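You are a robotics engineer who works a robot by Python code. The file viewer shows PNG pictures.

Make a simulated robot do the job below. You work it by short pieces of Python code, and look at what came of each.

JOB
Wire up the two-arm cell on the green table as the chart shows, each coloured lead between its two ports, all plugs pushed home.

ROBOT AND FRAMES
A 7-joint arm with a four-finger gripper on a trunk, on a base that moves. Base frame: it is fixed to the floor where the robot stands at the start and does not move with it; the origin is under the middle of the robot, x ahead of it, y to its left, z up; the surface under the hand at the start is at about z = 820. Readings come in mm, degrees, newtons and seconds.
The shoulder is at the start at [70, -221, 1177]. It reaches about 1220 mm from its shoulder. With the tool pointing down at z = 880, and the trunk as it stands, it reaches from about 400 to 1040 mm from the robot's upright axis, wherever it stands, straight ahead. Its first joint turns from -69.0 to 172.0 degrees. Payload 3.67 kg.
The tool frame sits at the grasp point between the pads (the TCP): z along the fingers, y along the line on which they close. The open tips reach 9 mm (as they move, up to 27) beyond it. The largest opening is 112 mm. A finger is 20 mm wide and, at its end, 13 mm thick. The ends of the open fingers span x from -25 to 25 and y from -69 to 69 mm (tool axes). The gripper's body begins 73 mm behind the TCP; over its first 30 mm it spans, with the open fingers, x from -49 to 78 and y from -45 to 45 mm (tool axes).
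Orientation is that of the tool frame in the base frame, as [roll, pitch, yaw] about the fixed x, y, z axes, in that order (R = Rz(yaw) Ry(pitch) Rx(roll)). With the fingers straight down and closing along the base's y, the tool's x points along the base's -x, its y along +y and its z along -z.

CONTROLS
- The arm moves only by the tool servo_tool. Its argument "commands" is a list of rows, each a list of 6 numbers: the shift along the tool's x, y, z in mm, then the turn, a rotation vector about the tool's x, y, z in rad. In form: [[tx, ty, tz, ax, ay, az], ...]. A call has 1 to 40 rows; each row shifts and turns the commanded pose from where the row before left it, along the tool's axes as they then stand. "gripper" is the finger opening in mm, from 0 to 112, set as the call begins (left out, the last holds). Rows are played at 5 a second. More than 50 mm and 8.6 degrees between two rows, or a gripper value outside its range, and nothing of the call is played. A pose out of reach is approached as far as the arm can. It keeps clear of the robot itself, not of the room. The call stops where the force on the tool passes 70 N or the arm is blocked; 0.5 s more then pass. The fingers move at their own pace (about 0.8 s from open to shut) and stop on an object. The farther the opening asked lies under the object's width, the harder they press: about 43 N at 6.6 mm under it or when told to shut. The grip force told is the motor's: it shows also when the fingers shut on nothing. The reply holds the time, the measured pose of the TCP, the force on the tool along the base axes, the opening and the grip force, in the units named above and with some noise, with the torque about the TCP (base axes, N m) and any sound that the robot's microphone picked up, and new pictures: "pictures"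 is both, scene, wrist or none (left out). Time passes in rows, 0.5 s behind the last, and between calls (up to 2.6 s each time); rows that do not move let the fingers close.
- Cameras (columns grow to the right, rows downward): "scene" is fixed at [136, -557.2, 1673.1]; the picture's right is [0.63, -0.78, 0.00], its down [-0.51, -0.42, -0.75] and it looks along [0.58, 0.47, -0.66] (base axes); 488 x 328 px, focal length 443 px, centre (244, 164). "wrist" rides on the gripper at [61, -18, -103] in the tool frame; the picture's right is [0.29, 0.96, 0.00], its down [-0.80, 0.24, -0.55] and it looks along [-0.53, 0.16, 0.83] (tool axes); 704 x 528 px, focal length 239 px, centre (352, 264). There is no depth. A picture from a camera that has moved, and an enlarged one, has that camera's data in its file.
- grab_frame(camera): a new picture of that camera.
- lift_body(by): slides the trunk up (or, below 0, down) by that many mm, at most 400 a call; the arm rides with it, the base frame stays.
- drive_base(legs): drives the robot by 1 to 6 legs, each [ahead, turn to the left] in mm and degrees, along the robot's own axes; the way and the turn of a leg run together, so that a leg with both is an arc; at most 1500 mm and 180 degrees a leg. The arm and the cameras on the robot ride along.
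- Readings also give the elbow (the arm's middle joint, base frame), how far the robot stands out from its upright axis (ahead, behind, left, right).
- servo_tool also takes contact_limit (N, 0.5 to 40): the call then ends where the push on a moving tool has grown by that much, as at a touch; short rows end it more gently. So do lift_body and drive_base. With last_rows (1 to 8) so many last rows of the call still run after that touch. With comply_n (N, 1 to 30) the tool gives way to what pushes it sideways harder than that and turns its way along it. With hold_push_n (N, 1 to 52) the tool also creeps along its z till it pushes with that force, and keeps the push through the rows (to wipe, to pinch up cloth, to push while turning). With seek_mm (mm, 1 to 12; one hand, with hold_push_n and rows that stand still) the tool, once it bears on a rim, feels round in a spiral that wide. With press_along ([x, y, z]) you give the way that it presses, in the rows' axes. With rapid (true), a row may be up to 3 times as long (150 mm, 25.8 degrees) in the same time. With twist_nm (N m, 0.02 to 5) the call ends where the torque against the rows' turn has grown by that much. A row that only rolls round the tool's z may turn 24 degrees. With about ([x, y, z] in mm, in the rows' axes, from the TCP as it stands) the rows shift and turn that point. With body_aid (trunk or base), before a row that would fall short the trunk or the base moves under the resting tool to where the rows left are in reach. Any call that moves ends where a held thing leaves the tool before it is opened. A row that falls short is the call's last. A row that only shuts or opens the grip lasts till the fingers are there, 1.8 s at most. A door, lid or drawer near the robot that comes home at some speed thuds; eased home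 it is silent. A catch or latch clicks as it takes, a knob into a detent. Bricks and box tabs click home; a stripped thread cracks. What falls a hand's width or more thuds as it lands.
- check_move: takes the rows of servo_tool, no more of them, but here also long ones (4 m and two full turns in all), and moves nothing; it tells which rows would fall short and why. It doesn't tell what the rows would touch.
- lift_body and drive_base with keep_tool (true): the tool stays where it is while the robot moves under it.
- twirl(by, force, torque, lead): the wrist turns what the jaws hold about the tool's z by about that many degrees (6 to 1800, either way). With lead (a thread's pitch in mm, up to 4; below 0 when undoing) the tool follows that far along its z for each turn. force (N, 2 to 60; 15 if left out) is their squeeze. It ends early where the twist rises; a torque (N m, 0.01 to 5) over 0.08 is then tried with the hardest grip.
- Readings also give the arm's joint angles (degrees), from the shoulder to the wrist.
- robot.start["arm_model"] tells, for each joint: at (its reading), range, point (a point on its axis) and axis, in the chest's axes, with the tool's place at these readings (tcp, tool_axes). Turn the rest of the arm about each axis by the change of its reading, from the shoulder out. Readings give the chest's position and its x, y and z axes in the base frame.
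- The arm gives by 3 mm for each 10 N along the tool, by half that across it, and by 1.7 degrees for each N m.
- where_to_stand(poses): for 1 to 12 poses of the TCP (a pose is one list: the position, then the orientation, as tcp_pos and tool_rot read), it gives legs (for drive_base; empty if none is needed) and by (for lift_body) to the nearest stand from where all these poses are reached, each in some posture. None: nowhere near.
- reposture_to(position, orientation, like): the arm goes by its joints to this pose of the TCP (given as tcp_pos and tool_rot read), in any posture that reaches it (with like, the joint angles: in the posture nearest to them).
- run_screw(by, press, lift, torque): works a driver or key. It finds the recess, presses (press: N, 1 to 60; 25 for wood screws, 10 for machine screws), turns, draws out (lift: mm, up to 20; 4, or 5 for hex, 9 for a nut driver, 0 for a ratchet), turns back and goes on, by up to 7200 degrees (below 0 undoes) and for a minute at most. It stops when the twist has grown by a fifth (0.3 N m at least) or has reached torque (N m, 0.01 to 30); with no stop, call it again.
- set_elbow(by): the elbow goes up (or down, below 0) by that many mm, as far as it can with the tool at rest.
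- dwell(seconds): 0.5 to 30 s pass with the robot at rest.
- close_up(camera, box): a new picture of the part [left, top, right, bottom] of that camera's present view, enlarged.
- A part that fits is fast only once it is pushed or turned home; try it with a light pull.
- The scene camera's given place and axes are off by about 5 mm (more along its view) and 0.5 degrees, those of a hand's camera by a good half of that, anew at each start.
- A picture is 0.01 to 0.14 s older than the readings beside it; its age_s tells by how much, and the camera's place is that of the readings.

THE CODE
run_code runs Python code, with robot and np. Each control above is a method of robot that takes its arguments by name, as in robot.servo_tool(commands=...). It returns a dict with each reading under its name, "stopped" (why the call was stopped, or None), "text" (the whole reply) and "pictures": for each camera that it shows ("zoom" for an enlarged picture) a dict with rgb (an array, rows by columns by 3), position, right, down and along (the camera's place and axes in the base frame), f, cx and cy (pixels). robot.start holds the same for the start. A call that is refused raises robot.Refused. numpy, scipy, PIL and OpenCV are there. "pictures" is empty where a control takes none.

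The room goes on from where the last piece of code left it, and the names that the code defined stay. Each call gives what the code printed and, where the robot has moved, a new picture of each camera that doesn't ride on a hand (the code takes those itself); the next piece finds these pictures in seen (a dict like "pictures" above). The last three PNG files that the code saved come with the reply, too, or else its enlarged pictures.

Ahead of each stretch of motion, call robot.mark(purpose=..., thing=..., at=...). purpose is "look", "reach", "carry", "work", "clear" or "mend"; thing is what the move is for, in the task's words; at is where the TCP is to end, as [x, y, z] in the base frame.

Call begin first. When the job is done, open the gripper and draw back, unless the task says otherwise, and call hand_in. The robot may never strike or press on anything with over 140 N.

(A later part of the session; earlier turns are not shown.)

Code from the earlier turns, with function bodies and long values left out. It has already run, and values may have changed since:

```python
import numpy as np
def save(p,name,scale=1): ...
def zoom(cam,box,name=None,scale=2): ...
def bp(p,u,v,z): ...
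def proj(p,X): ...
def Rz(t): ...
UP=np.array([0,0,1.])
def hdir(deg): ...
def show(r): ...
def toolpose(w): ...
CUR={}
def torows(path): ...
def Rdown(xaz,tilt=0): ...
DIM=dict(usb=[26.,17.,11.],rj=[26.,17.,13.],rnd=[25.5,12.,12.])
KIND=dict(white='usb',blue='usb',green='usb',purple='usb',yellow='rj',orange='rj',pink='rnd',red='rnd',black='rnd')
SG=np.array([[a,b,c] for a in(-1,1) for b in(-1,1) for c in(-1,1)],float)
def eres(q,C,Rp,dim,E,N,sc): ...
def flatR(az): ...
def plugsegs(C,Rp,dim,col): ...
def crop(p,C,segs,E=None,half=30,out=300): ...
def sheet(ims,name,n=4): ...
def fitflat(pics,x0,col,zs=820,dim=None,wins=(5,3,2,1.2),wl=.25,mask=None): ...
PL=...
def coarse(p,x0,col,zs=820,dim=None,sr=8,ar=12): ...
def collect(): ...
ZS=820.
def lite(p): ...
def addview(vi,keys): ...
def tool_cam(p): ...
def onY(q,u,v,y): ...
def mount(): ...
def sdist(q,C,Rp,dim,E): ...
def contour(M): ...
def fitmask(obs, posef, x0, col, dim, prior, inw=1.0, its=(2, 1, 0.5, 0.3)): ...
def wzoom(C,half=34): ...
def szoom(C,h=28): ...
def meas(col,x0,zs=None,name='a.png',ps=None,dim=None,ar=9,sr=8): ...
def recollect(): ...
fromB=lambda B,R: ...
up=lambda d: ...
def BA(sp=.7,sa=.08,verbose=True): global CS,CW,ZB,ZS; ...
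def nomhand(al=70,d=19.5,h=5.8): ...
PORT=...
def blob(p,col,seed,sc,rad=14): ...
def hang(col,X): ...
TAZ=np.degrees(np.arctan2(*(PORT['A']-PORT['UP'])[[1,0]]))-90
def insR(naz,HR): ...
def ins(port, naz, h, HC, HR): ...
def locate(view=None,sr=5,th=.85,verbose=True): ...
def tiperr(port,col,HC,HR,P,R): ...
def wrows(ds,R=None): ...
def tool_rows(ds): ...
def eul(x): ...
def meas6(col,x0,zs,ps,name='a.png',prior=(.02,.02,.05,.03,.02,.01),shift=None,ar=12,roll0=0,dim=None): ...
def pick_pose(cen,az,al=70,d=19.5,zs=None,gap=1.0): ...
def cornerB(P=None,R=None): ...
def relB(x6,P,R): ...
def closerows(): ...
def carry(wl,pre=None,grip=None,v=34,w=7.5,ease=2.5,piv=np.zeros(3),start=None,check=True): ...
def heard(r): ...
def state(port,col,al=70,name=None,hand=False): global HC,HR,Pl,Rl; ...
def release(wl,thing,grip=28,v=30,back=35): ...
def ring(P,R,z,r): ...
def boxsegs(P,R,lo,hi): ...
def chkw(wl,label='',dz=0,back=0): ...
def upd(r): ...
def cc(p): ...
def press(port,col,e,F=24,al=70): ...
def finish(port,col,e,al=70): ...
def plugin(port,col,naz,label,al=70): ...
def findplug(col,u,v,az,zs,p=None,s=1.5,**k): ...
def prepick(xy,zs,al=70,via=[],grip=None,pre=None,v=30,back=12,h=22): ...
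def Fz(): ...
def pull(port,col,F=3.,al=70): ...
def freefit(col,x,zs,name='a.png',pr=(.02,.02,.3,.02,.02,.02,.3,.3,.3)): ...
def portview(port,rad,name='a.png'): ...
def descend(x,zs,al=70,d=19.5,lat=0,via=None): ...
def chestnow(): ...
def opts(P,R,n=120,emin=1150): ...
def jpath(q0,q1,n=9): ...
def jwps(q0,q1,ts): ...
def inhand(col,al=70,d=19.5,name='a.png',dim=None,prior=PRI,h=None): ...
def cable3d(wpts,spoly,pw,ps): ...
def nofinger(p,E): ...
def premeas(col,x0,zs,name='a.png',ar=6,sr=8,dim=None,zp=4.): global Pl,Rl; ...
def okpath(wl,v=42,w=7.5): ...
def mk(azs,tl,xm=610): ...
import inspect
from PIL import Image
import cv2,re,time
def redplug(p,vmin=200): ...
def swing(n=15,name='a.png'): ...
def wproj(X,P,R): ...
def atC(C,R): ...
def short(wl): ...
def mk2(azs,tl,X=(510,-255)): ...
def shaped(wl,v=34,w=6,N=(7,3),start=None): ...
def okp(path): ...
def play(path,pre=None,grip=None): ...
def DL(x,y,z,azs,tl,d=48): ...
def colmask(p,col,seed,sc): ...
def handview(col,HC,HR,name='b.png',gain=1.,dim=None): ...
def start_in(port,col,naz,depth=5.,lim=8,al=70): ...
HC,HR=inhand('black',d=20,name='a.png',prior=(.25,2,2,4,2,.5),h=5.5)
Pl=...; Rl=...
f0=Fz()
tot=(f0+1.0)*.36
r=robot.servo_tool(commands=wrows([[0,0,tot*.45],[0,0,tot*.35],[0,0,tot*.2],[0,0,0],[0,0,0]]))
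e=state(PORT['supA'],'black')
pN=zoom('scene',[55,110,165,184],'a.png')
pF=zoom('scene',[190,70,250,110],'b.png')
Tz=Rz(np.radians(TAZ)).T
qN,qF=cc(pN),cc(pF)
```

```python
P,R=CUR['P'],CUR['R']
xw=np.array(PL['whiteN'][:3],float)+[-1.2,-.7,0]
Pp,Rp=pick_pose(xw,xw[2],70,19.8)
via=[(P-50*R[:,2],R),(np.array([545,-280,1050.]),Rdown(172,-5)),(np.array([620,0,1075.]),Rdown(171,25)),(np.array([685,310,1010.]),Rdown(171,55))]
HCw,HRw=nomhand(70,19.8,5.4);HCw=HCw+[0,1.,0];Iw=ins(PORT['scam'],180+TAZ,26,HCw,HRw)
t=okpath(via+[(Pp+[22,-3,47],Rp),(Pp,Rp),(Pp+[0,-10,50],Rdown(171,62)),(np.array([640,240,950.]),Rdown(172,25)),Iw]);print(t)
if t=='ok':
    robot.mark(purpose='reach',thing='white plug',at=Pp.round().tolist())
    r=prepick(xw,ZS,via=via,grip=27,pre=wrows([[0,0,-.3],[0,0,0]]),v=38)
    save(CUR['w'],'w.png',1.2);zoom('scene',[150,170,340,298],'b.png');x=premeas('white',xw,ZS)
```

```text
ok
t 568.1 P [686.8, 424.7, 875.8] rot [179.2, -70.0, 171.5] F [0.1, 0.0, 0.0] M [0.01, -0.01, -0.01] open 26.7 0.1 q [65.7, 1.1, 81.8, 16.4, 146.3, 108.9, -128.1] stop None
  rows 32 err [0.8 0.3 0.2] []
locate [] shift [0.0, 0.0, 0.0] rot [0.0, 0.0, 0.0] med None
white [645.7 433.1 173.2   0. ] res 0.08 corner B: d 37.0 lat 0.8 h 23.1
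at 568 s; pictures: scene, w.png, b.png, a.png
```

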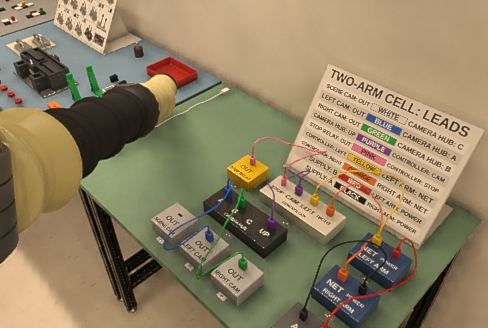

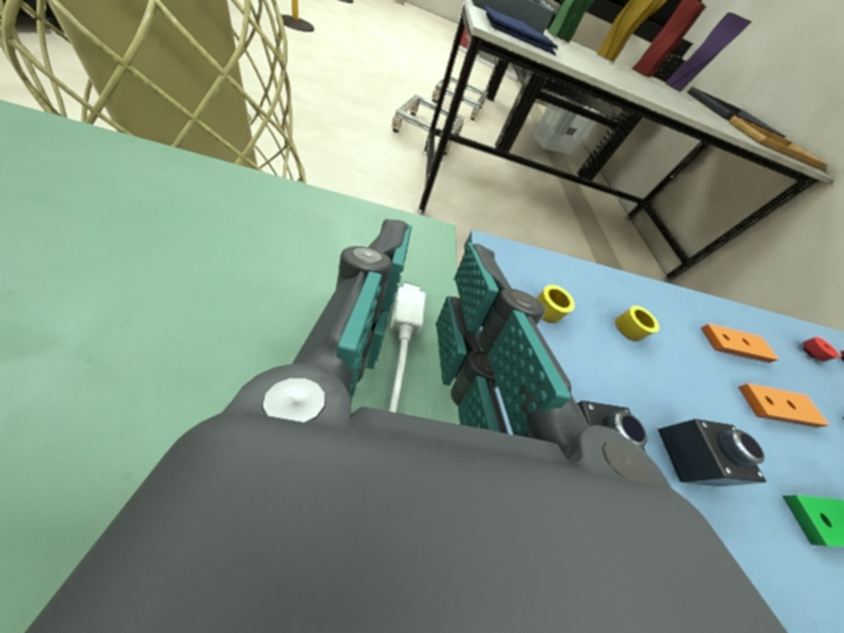

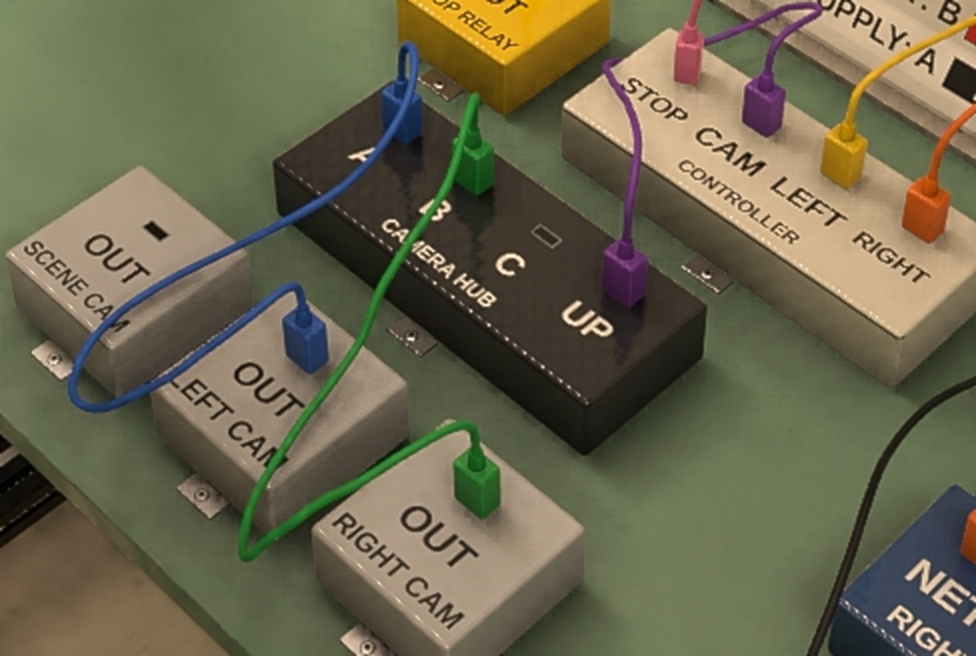

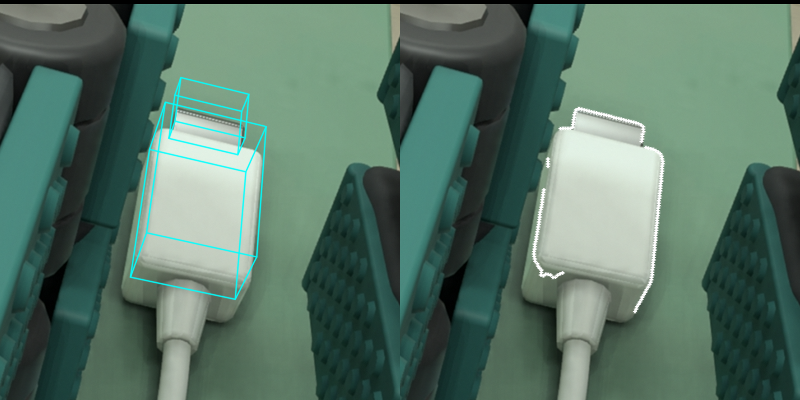

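```python
C=np.r_[650,432,ZS+6.1];p=wzoom(C);q=cc(p)
im=cv2.GaussianBlur(p['rgb'].astype(np.float32),(0,0),1)
rg=im[...,0]/(im[...,1]+1)
Image.fromarray(np.hstack([p['rgb'],np.dstack([np.clip((rg-.7)/.35*255,0,255).astype(np.uint8)]*3)])).save('a.png')
```

```text
at 568 s; pictures: a.png
```

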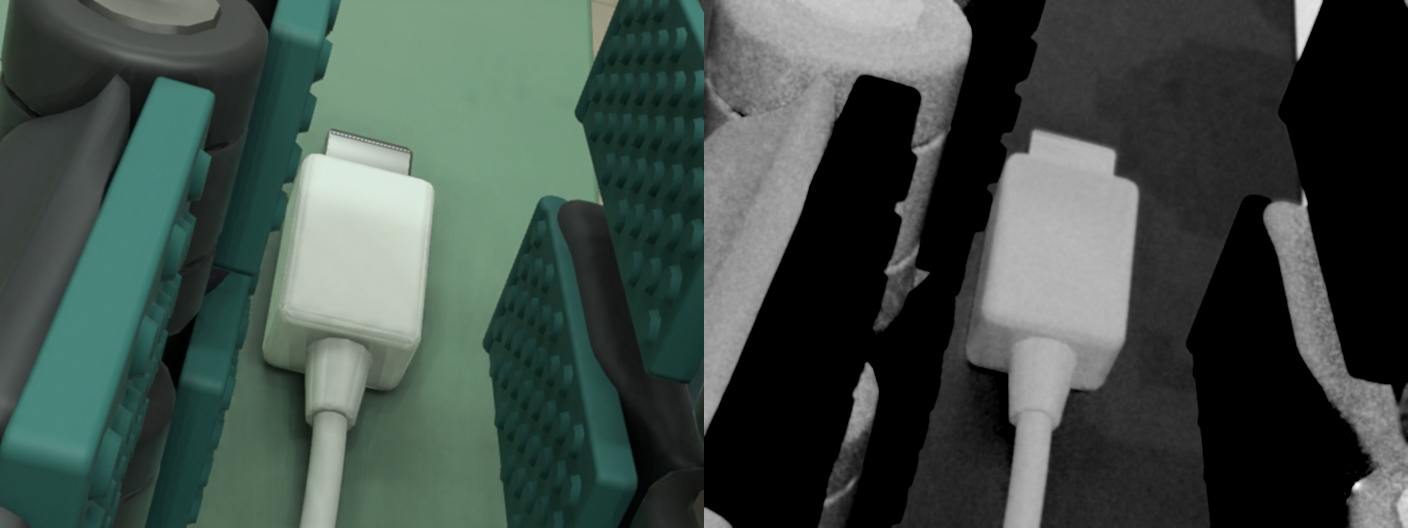

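```python
_colmask1=colmask
def colmask(p,col,seed,sc):
    if col!='white': return _colmask1(p,col,seed,sc)
    im=cv2.GaussianBlur(np.asarray(p['rgb']).astype(np.float32),(0,0),.9);I=im.sum(2)
    M=(im[...,0]/(im[...,1]+1)>WTH)&(I>150)
    M=cv2.morphologyEx(M.astype(np.uint8),cv2.MORPH_OPEN,np.ones((5,5),np.uint8))
    u,v=np.round(seed).astype(int);k=max(1,int(2*sc));sl=(slice(max(v-k,0),v+k+1),slice(max(u-k,0),u+k+1))
    n,lab=cv2.connectedComponents(M);l=np.bincount(lab[sl].ravel(),minlength=2)[1:].argmax()+1
    return (lab==l).astype(np.uint8)
WTH=.815
src=inspect.getsource(fitmask).replace("tf=((q['position']-C)@Rp[:,0])>dim[0]/2","tf=((q['position']-C)@Rp[:,0])>dim[0]/2 or col=='white'")
exec(src)
_coarse0=coarse
def coarse(p,x0,col,zs=820,dim=None,sr=8,ar=12):
    return (np.array(x0[:3],float),1.) if sr==0 else _coarse0(p,x0,col,zs,dim,sr,ar)
x=premeas('white',(649.5,432,172),ZS,sr=0)
```

```text
locate [] shift [0.0, 0.0, 0.0] rot [0.0, 0.0, 0.0] med None
white [651.  432.2 172.3   0.6] res 0.1 corner B: d 31.6 lat 0.2 h 22.5
at 568 s; pictures: a.png
```

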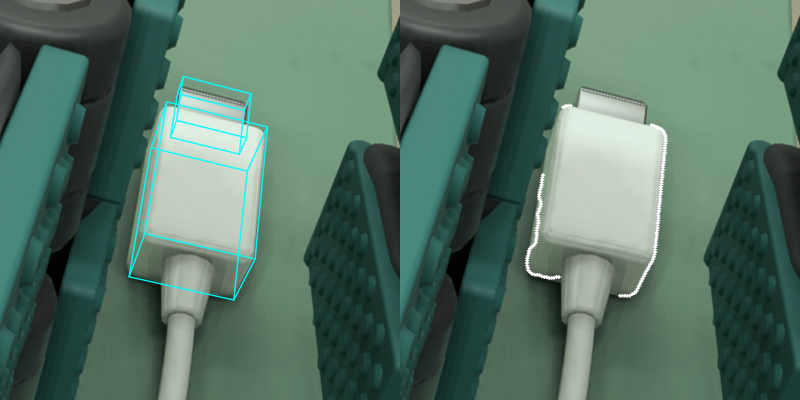

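```python
r=descend(x,ZS,d=19.8)
x=premeas('white',x[:3],ZS,sr=0)
```

```text
t 569.4 P [678.0, 425.5, 865.1] rot [179.4, -69.9, 171.9] F [-0.8, 0.3, 0.0] M [0.01, 0.0, 0.01] open 26.7 0.0 q [64.9, -0.6, 81.5, 13.7, 145.8, 109.9, -129.5] stop None
locate [] shift [0.0, 0.0, 0.0] rot [0.0, 0.0, 0.0] med None
white [649.8 431.5 173.7   0.6] res 0.13 corner B: d 25.0 lat -0.3 h 13.9
at 569 s; pictures: scene, a.png
```

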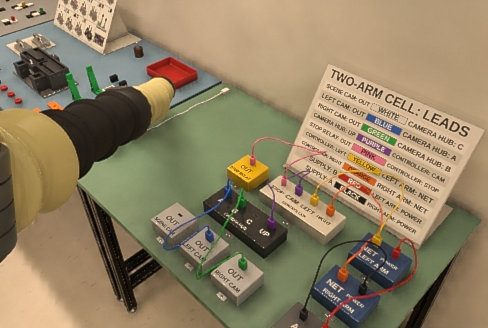

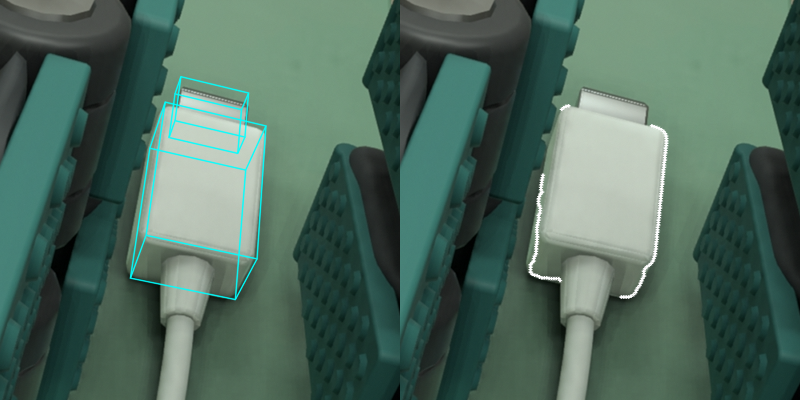

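```python
print(r['text']);save(CUR['w'],'w.png',1)
Pp,Rp=pick_pose(x,x[2],70,19.8,gap=0)
for dz in(0,-3): print(robot.check_move(commands=torows([(CUR['P'],CUR['R']),(Pp+dz*UP,Rp)]))['text'])
```

```text
clock: 569.4
tcp_pos: [678.0, 425.5, 865.1]
tool_rot: [179.4, -69.9, 171.9]
force: [-0.8, 0.3, 0.0]
moment: [0.01, 0.0, 0.01]
opening: 26.7
gripper_force: 0.0
joint angles: [64.9, -0.6, 81.5, 13.7, 145.8, 109.9, -129.5]
elbow: [559.1, 110.9, 1152.4]
out of reach, approached as far as the arm can: row 4 (row 4: the arm is stretched; short by 5.0 mm and 0.0 degrees)
joints allow a turn about the tool's z of: [300.0, -40.0]
trunk travel left (down, up): [-826.0, 14.0]
robot x, y, heading: [-2.2, -1.1, 29.9]
stands out: [1024.0, 280.0, 300.0, 300.0]
chest position: [-0.8, 0.4, 1377.3]
chest axes: [[0.8675, 0.4975, -0.0002], [-0.4975, 0.8675, -0.0006], [-0.0002, 0.0006, 1.0]]
would fall short: row 1 (row 1: joint 6 at its end (1 is at the shoulder); short by 13.0 mm and 2.0 degrees; the last pose is in reach with the trunk moved by -50.0 mm; with body_aid the robot looks for a place from which the rows are in reach)
would fall short: row 1 (row 1: the arm is stretched; short by 16.0 mm and 2.0 degrees; the last pose is in reach with the trunk moved by -50.0 mm; with body_aid the robot looks for a place from which the rows are in reach)
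at 569 s; pictures: scene, w.png
```

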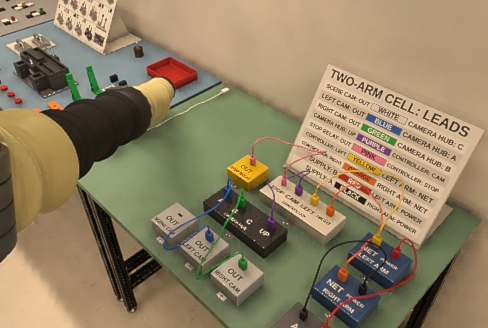

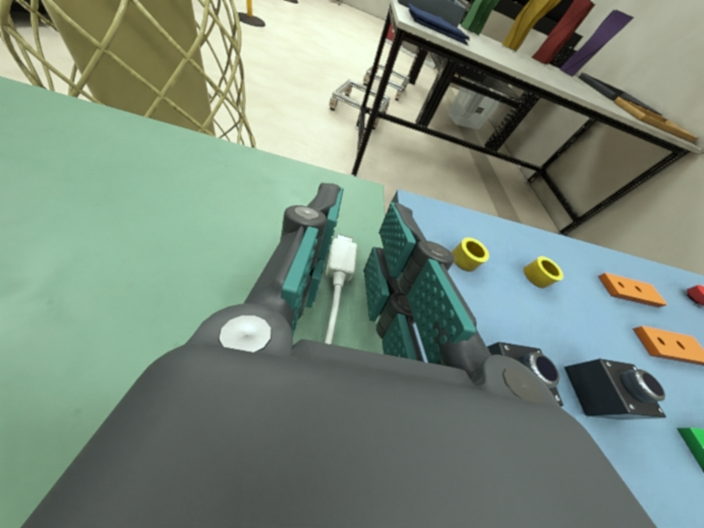

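```python
r=robot.lift_body(by=-11,contact_limit=4);upd(r);show(r);print(r['chest position'])
x=premeas('white',x[:3],ZS,sr=0)
Pp,Rp=pick_pose(x,x[2]-1,70,19.8,zs=ZS+x[3],gap=0)
for dz in(0,-3): print(robot.check_move(commands=torows([(CUR['P'],CUR['R']),(Pp+dz*UP,Rp)]))['text'])
```

```text
t 571.0 P [679.3, 424.7, 853.8] rot [179.3, -69.9, 172.0] F [-0.4, -1.2, 0.5] M [-0.03, -0.02, 0.02] open 26.7 0.0 q [64.3, -1.4, 86.1, 11.8, 141.2, 110.9, -129.7] stop None
[1.1, -1.3, 1368.7]
locate [] shift [0.0, 0.0, 0.0] rot [0.0, 0.0, 0.0] med None
white [649.4 432.2 174.8   0.3] res 0.16 corner B: d 26.6 lat 1.0 h 1.9
would fall short: row 1 (row 1: the arm is stretched; short by 5.0 mm and 2.0 degrees; the last pose is in reach with the trunk moved by -50.0 mm; with body_aid the robot looks for a place from which the rows are in reach)
would fall short: row 1 (row 1: joint 6 at its end (1 is at the shoulder); short by 7.0 mm and 2.0 degrees; the last pose is in reach with the trunk moved by -50.0 mm; with body_aid the robot looks for a place from which the rows are in reach)
at 571 s; pictures: scene, a.png
```

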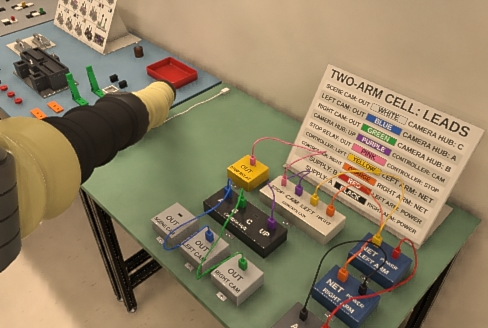

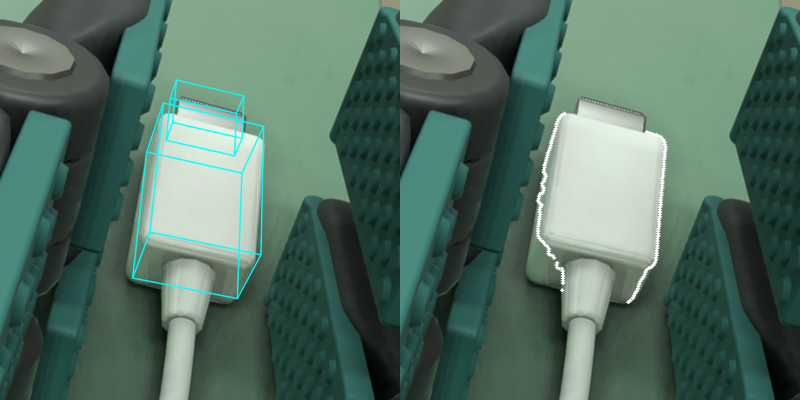

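```python
C=np.r_[651,432,ZS+6.1];p=wzoom(C);q=cc(p)
im=cv2.GaussianBlur(p['rgb'].astype(np.float32),(0,0),1.2);rg=im[...,0]/(im[...,1]+1)
Image.fromarray(np.hstack([p['rgb'],np.dstack([np.clip((rg-.6)/.35*255,0,255).astype(np.uint8)]*3)])).save('b.png')
WTH=.76
x=premeas('white',(651,432,172.3),ZS,sr=0)
P,R=CUR['P'],CUR['R']
for dz in(0,-1,-3): print(robot.check_move(commands=wrows([6*hdir(172)+dz*UP]))['text'])
```

```text
locate [] shift [0.0, 0.0, 0.0] rot [0.0, 0.0, 0.0] med None
white [660.  433.  155.5   0.1] res 0.4 corner B: d 16.9 lat 1.6 h 2.0
every row is in reach
every row is in reach
every row is in reach
at 571 s; pictures: scene, b.png, a.png
```

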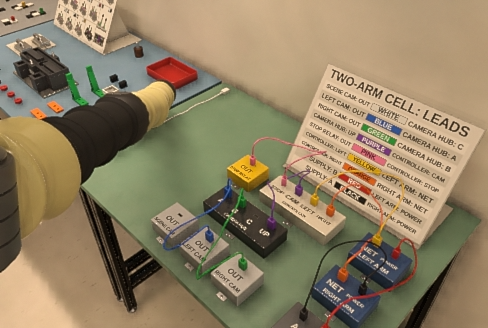

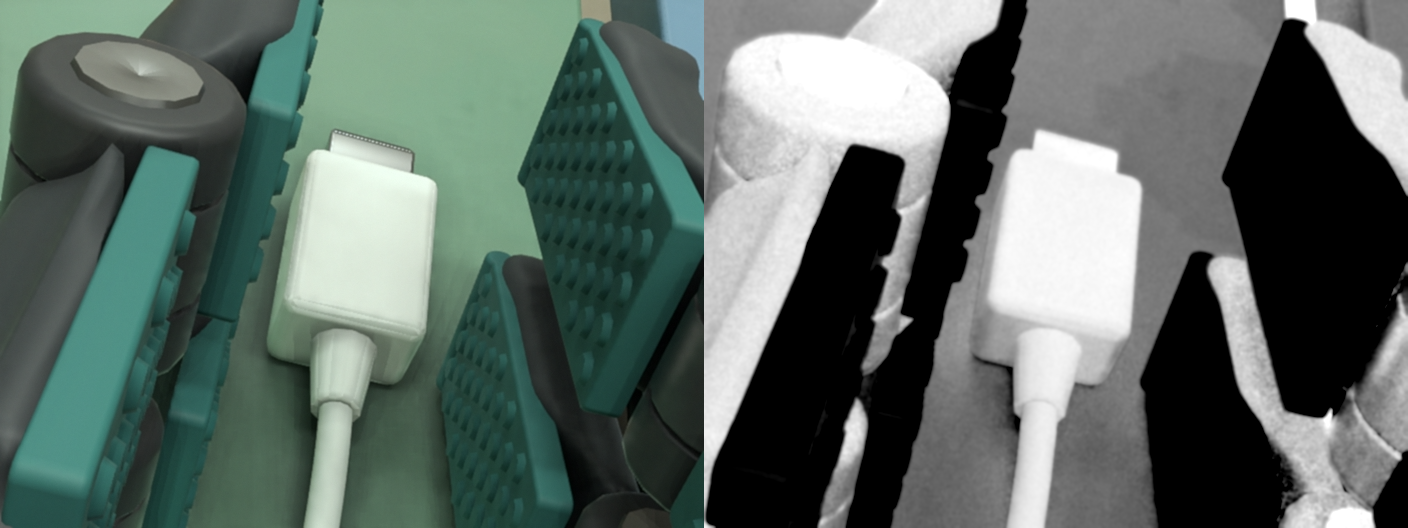

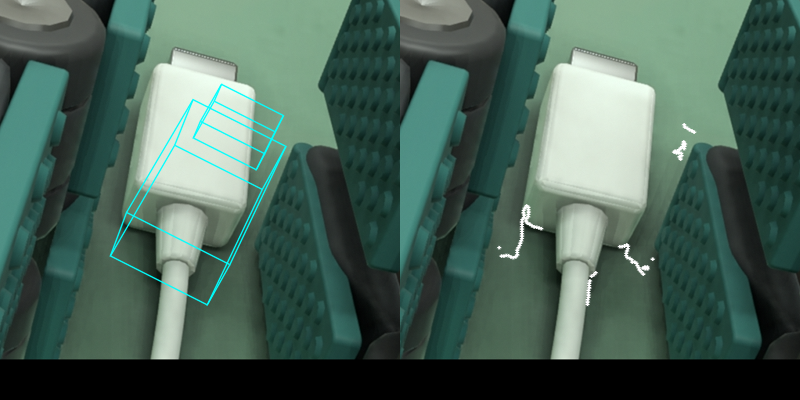

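```python
from scipy.ndimage import map_coordinates
def edgepts(p,q,C,Rp,dim,rng=1.5,n=160):
    im=np.log(cv2.GaussianBlur(np.asarray(p['rgb']).astype(np.float32),(0,0),1.)+8);F=np.dstack([im.mean(2),3*(im[...,0]-im[...,1])])
    sc=q['f']/((C-q['position'])@q['along']);H=cv2.convexHull(proj(q,C+(SG*(np.array(dim)/2-.25))@Rp.T).astype(np.float32))[:,0];c=H.mean(0);E=[]
    s=np.arange(-rng*sc,rng*sc,.5)
    for a,b in zip(H,np.roll(H,-1,0)):
        L=np.linalg.norm(b-a);t=(b-a)/L;nn=np.array([t[1],-t[0]]);nn=nn if nn@(a-c)>0 else -nn
        for u in np.arange(1.5*sc,L-1.5*sc,2.):
            pts=a+u*t+s[:,None]*nn;g=[np.gradient(map_coordinates(F[...,k],[pts[:,1]-.5,pts[:,0]-.5],order=1)) for k in(0,1)]
            m=-(g[0]+g[1]);i=m.argmax()
            if 0<i<len(s)-1 and m[i]>.012: E.append(pts[i])
    return np.array(E)
def premeasW(x0,zs=None,name='a.png',col='white'):
    global Pl,Rl
    zs=ZS if zs is None else zs;dim=DIM[KIND[col]];Pl,Rl=locate();Pw,Rw=toolpose(CUR['w']);zp=4.
    if np.linalg.norm(Pl-Pw)<1e-3: Pl=CUR['P'].copy();zp=1.5
    C=np.r_[x0[:2],zs+dim[2]/2];p=wzoom(C);Rd=Rl@Rw.T;q=cc(p);q['position']=Pl+Rd@(q['position']-Pw)
    for k in('right','down','along'): q[k]=Rd@q[k]
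    pf=lambda x:(np.r_[x[:2],C[2]+x[3]],flatR(x[2]));x=np.r_[x0[:3],0.]
    for rng in(3,1.5,1.):
        E=nofinger(p,edgepts(p,q,*pf(x),dim,rng));x,sel,e=fitmask([(q,E)],pf,np.r_[x[:3],0],col,dim,np.array([.02,.02,.02,zp]))
    Cc,Rp=pf(x);Cv=Pw+Rd.T@(Cc-Pl)
    sheet([crop(p,Cv,plugsegs(Cv,Rd.T@Rp,dim,col),None,32,400),crop(p,Cv,[],sel[0][1][::2],32,400)],name,2)
    b=Rp.T@(cornerB(Pl,Rl)-Cc);print(col,x,'res',round(e,2),'corner B: d',round(13.2-b[0],1),'lat',round(b[1],1),'h',round(b[2]+dim[2]/2,1));return x
x=premeasW((651,432,172.3))
```

```text
locate [] shift [0.0, 0.0, 0.0] rot [0.0, 0.0, 0.0] med None
white [651.6 431.3 172.1   0.8] res 0.2 corner B: d 24.4 lat -0.2 h 1.4
at 571 s; pictures: a.png
```

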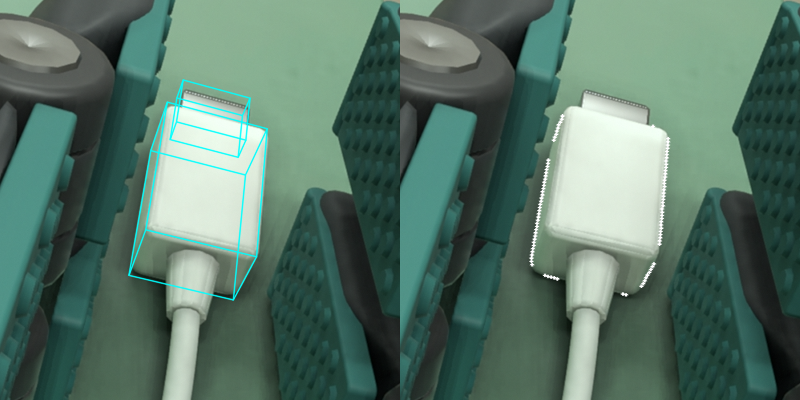

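```python
a=hdir(172)
r=robot.servo_tool(commands=wrows([2.5*a,2.3*a-.4*UP,-.9*UP,-.9*UP,-.9*UP]),contact_limit=3);upd(r);show(r);print([l for l in r['text'].split('\n') if 'short' in l])
x=premeasW(x[:3])
```

```text
t 572.9 P [675.0, 424.8, 853.7] rot [179.4, -70.0, 171.9] F [0.7, -0.1, 1.2] M [-0.03, 0.02, 0.01] open 26.7 0.3 q [64.4, 0.8, 85.3, 16.8, 142.4, 108.6, -128.0] stop stopped in row 5: the force on the tool changed by as much as was asked; the commanded pose now lies on the row's line, as far along as the tool got
[]
locate [] shift [0.0, 0.0, 0.0] rot [0.0, 0.0, 0.0] med None
white [650.2 430.3 172.2   0.5] res 0.14 corner B: d 20.3 lat -0.6 h 1.5
at 573 s; pictures: scene, a.png
```

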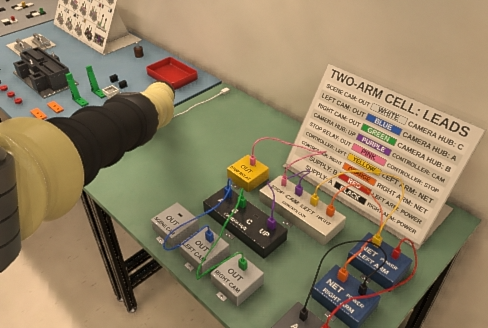

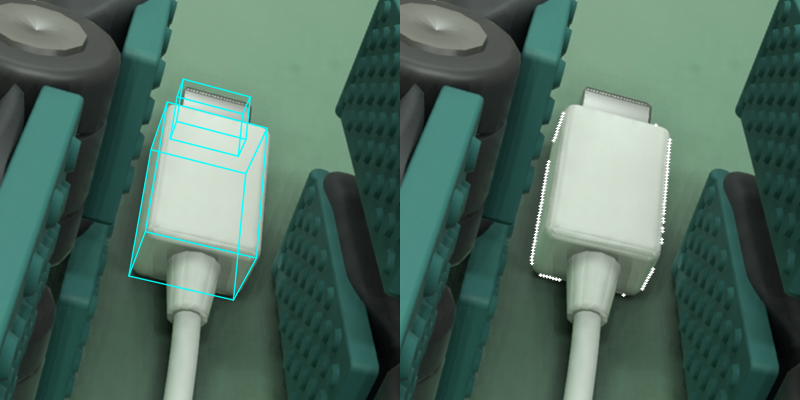

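```python
col='white';P,R=CUR['P'],CUR['R']
robot.mark(purpose='carry',thing='white plug to SCENE CAM OUT',at=Iw[0].round().tolist())
r=carry([(P+[-8,-8,35],Rdown(171.5,66))],pre=wrows([[0,0,.4],[0,0,0],[0,0,0]]),grip=6,v=16,ease=1)
HC,HR=inhand('white',d=20.2,name='a.png',h=5.2,prior=(.25,2,1,4,.7,.5)) if not (WTH:=.81)<0 else None
handview('white',HC,HR)
```

```text
t 575.0 P [666.4, 418.9, 888.1] rot [-180.0, -66.0, 171.7] F [-0.2, 0.8, -0.3] M [-0.02, -0.01, -0.03] open 18.0 43.0 q [67.5, 11.2, 85.5, 39.3, 141.6, 98.7, -119.6] stop None
  rows 7 err [ 0.1  1.2 -0.6] []
in hand: along,lat,up,roll,pitch,yaw [0.75, -0.14, 0.28, 0.02, -0.03, 0.65] res 0.06
at 575 s; pictures: scene, a.png, b.png
```

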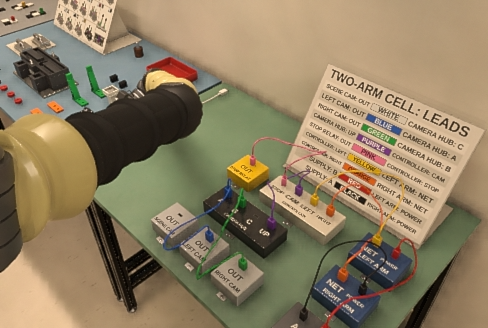

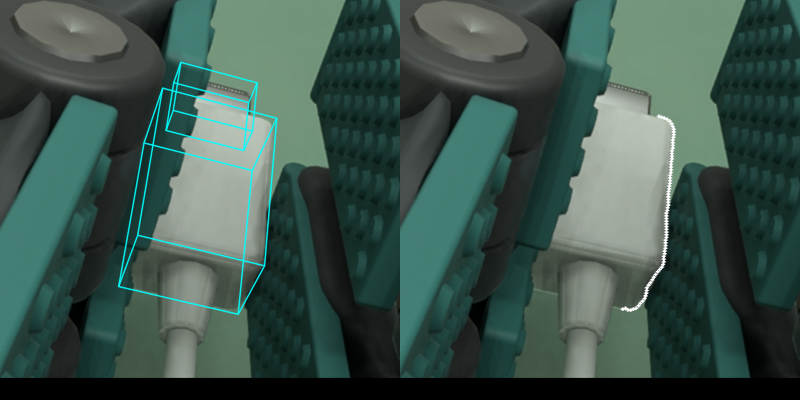

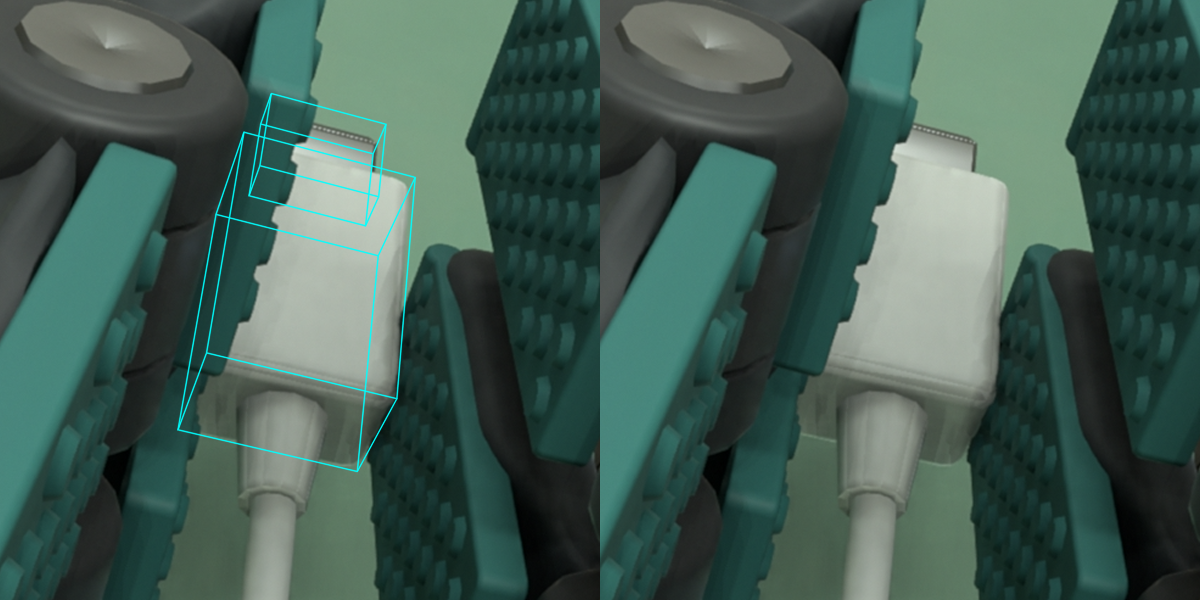

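```python
Iw=ins(PORT['scam'],180+TAZ,26,HC,HR)
r=carry([(np.array([630,270,945.]),Rdown(172,28)),(Iw[0]+[8,55,28],Rdown(174,-12)),Iw],v=24,ease=2.5)
Pl,Rl=locate();tiperr(PORT['scam'],'white',HC,HR,Pl,Rl)
handview('white',HC,HR);portview(PORT['scam'],(2.85,6.6),'a.png');save(CUR['w'],'w.png',1.3)
```

```text
t 579.6 P [573.9, 37.2, 923.4] rot [179.3, 19.8, 173.8] F [-0.1, 0.0, -0.5] M [0.03, 0.03, -0.03] open 18.0 42.4 q [92.7, 54.8, 51.0, 135.2, 45.4, 74.8, -51.6] stop None
  rows 20 err [-1.3 -0.4  1.4] []
locate ['C', 't12', 't13', 't15', 't17', 't20'] shift [-0.42, 0.47, -0.3] rot [0.05, 0.06, -0.03] med 0.03
tip-port (table axes) [-1.75, -0.06, 17.6] axis lean [-0.2, -0.1] n az 179.7
at 580 s; pictures: scene, b.png, a.png, w.png
```

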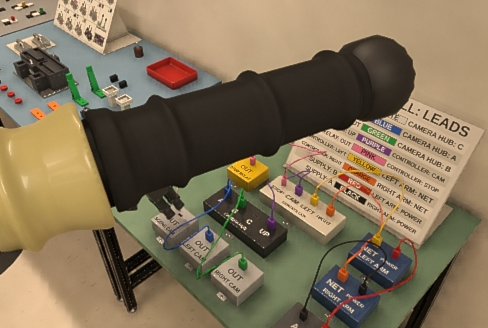

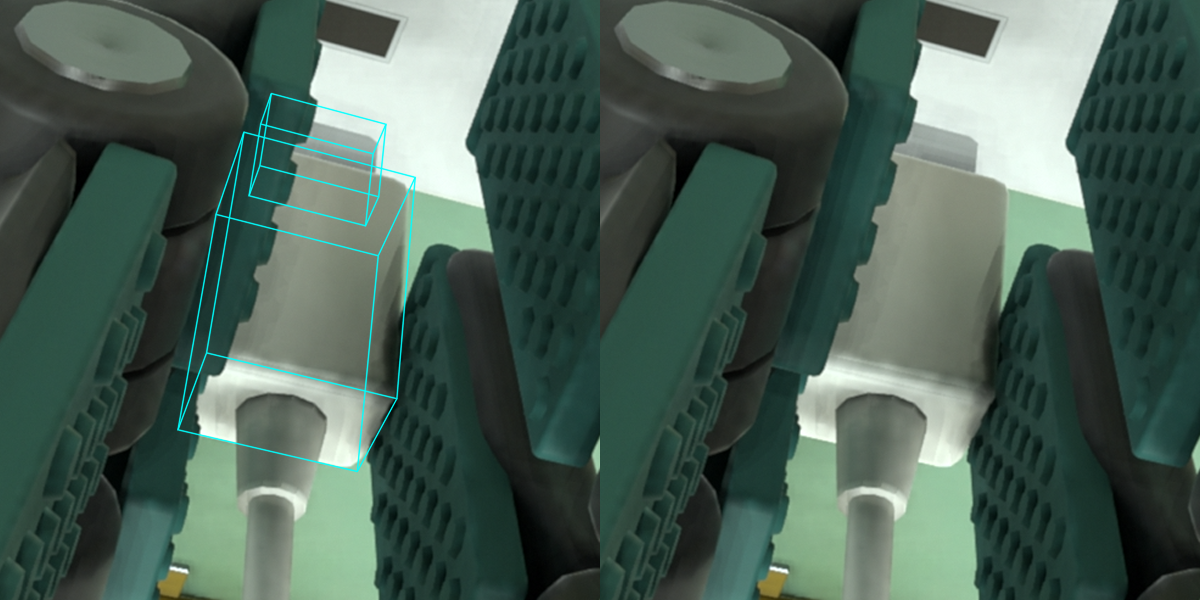

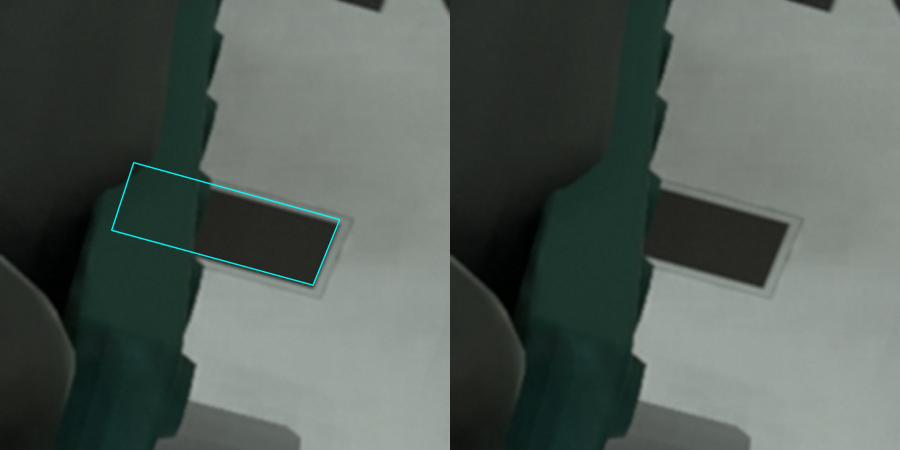

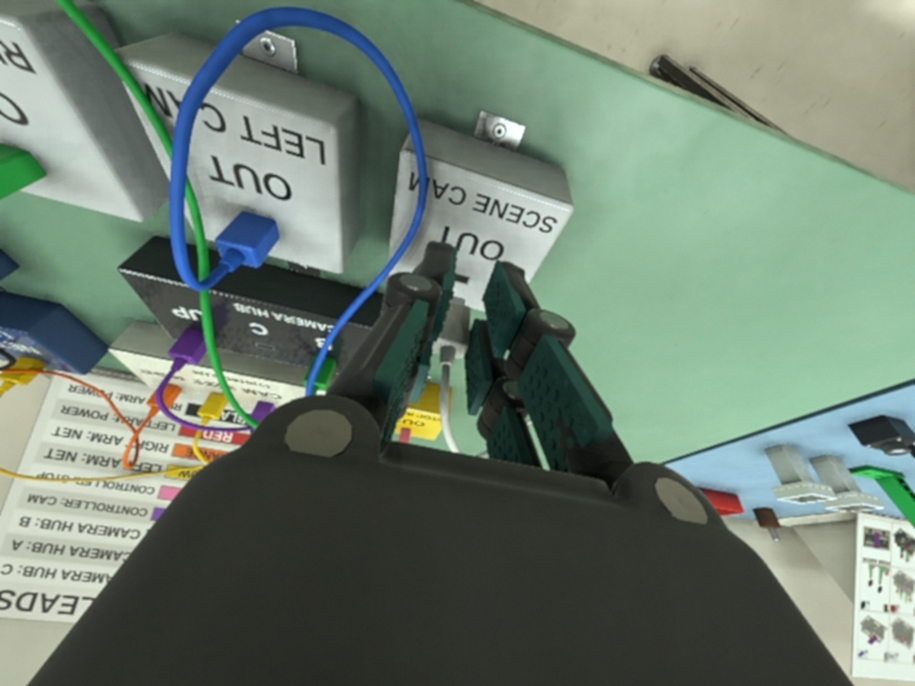

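```python
wS=CUR['w']
ok=plugin(PORT['scam'],'white',180+TAZ,'white plug into SCENE CAM OUT');print(ok)
save(CUR['w'],'w.png',1.3)
```

```text
start F [3.0, 0.3, 5.8] None []
tip-port (table axes) [0.3, 0.34, -4.96] axis lean [0.5, -0.1] n az 180.2
press F [1.3, -2.7, 24.0] M [-0.03, -0.61, -0.14] None ['heard: snap']
tip-port (table axes) [0.46, 0.34, -10.43] axis lean [1.3, 0.0] n az 180.0
pull F [-0.23, 0.78, 1.02] []
pull F [-1.28, 1.4, -2.16] []
tip-port (table axes) [0.34, 0.37, -10.11] axis lean [-0.2, 0.1] n az 180.3
home
True
at 586 s; pictures: scene, w.png
```

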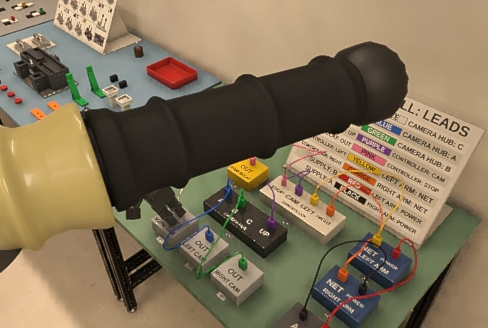

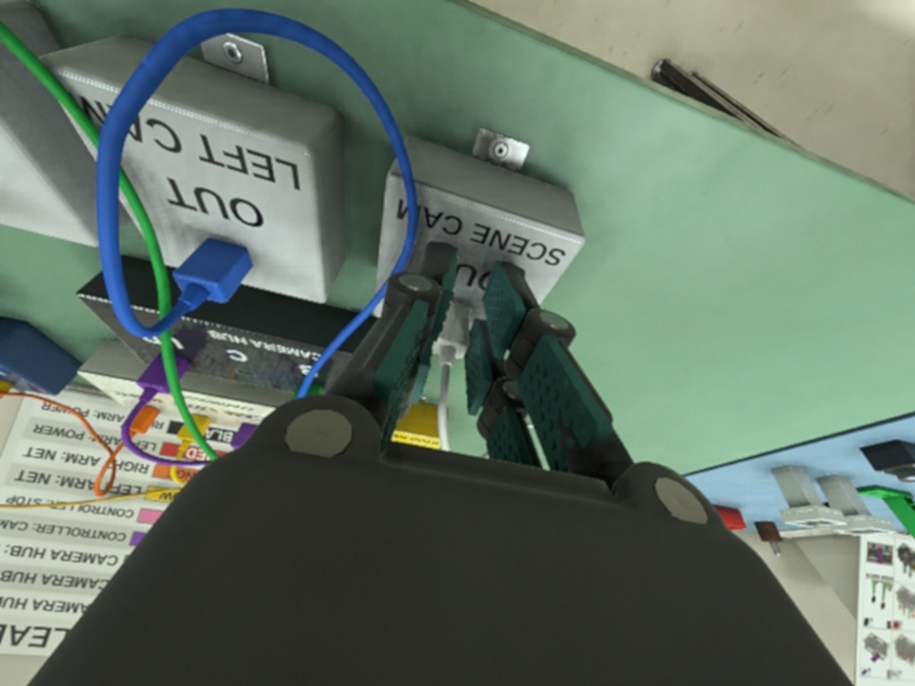

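```python
ps=zoom('scene',[170,160,320,260],'a.png');qs=cc(ps)
def cmask(rgb,c):
    im=rgb.astype(float)+3;r_,g_,b_=im[...,0],im[...,1],im[...,2]
    if c=='green': return (g_>1.9*r_)&(g_>1.45*b_)&(g_>45)
    if c=='purple': return (b_>1.5*g_)&(r_>1.25*g_)&(b_>45)
    if c=='blue': return (b_>1.9*r_)&(b_>1.35*g_)&(b_>70)
qS=cc(wS)
from scipy.ndimage import distance_transform_edt as edt
for c in('green','purple'):
    Ms=cmask(ps['rgb'],c);D=edt(~cmask(wS['rgb'],c))
    print(c)
    for v in range(10,320,14):
        us=np.nonzero(Ms[v])[0]
        if not len(us): continue
        for grp in np.split(us,np.nonzero(np.diff(us)>3)[0]+1):
            if not 2<=len(grp)<=9: continue
            Xs=np.array([bp(qs,grp.mean(),v,z) for z in np.arange(825,980,2.)]);uv=proj(qS,Xs)
            e=map_coordinates(D,[uv[:,1],uv[:,0]],order=1,cval=99);k=np.nonzero(e<.3)[0]
            if len(k): print('  ',v,round(grp.mean()),[Xs[int(g.mean())].round().tolist() for g in np.split(k,np.nonzero(np.diff(k)>2)[0]+1)])
```

```text
green
   150 218 [[711.0, -53.0, 863.0], [669.0, -90.0, 923.0]]
   164 210 [[657.0, -92.0, 919.0]]
   178 200 [[647.0, -91.0, 913.0]]
   192 190 [[635.0, -92.0, 909.0]]
   206 182 [[625.0, -92.0, 903.0]]
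   220 174 [[617.0, -92.0, 895.0]]
   248 164 [[602.0, -95.0, 881.0]]
   262 154 [[592.0, -95.0, 875.0]]
   276 145 [[581.0, -96.0, 871.0]]
   290 134 [[550.0, -116.0, 903.0]]
   318 114 [[545.0, -99.0, 863.0]]
purple
   108 336 [[776.0, -115.0, 897.0], [757.0, -129.0, 921.0]]
   122 338 [[774.0, -120.0, 887.0], [741.0, -142.0, 927.0]]
   150 335 [[721.0, -155.0, 923.0]]
   164 333 [[714.0, -159.0, 917.0]]
   178 332 [[711.0, -159.0, 905.0]]
at 586 s; pictures: a.png
```

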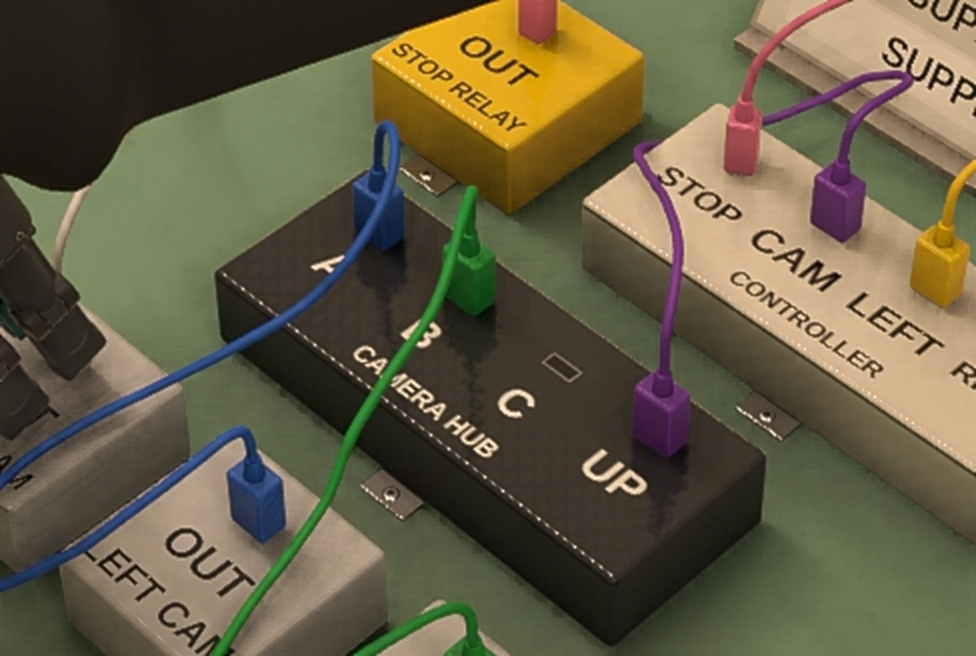

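```python
P,R=CUR['P'],CUR['R']
xe=(965,245,24);Pp,Rp=pick_pose(xe,24,70,19.8)
wl=[(P-55*R[:,2],R),(np.array([620,80,1030.]),Rdown(150,-5)),(np.array([760,150,1030.]),Rdown(85,20)),(np.array([880,205,985.]),Rdown(28,48))]
Ic=ins(PORT['C'],TAZ,26,HCw,HRw)
t=okpath(wl+[(Pp,Rp),(Pp+[-10,-5,50],Rdown(24,60)),(np.array([800,60,1040.]),Rdown(8,10)),(Ic[0]+[0,0,80],Ic[1]),ins(PORT['C'],TAZ,-4,HCw,HRw)]);print(t)
if t=='ok':
    robot.mark(purpose='reach',thing='second white plug',at=Pp.round().tolist())
    r=carry(wl,pre=wrows([[0,0,-.8],[0,0,0]]),grip=27,v=30,w=8,ease=2)
    save(CUR['w'],'w.png',1.5)
```

```text
ok
t 592.1 P [879.4, 203.0, 986.5] rot [179.9, -48.2, 27.9] F [-0.2, 0.6, -0.1] M [-0.01, 0.0, -0.01] open 26.9 0.1 q [77.1, 51.9, 80.3, 104.3, 26.5, 54.4, 80.9] stop None
  rows 27 err [-1.2 -0.3  1.4] []
at 592 s; pictures: scene, w.png
```

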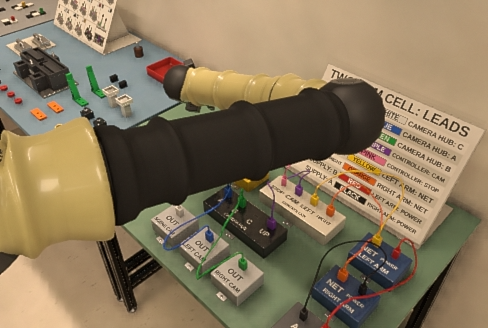

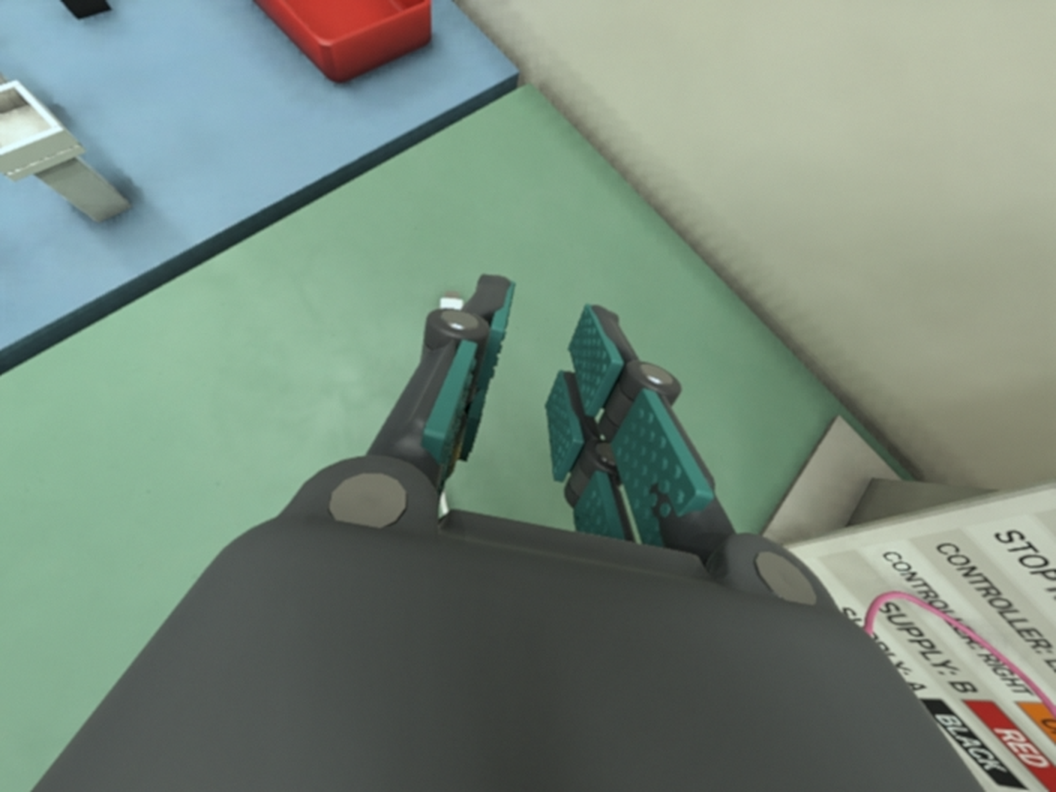

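```python
p=zoom('wrist',[270,177,330,222],'a.png');qw=cc(CUR['w'])
print(bp(qw,452/1.5,299/1.5,ZS+12),bp(qw,443/1.5,505/1.5,ZS+3),bp(qw,443/1.5,505/1.5,ZS+25))
```

```text
[946.9 298.8 831.2] [823.2 196.1 822.2] [824.4 196.8 844.2]
at 592 s; pictures: a.png
```

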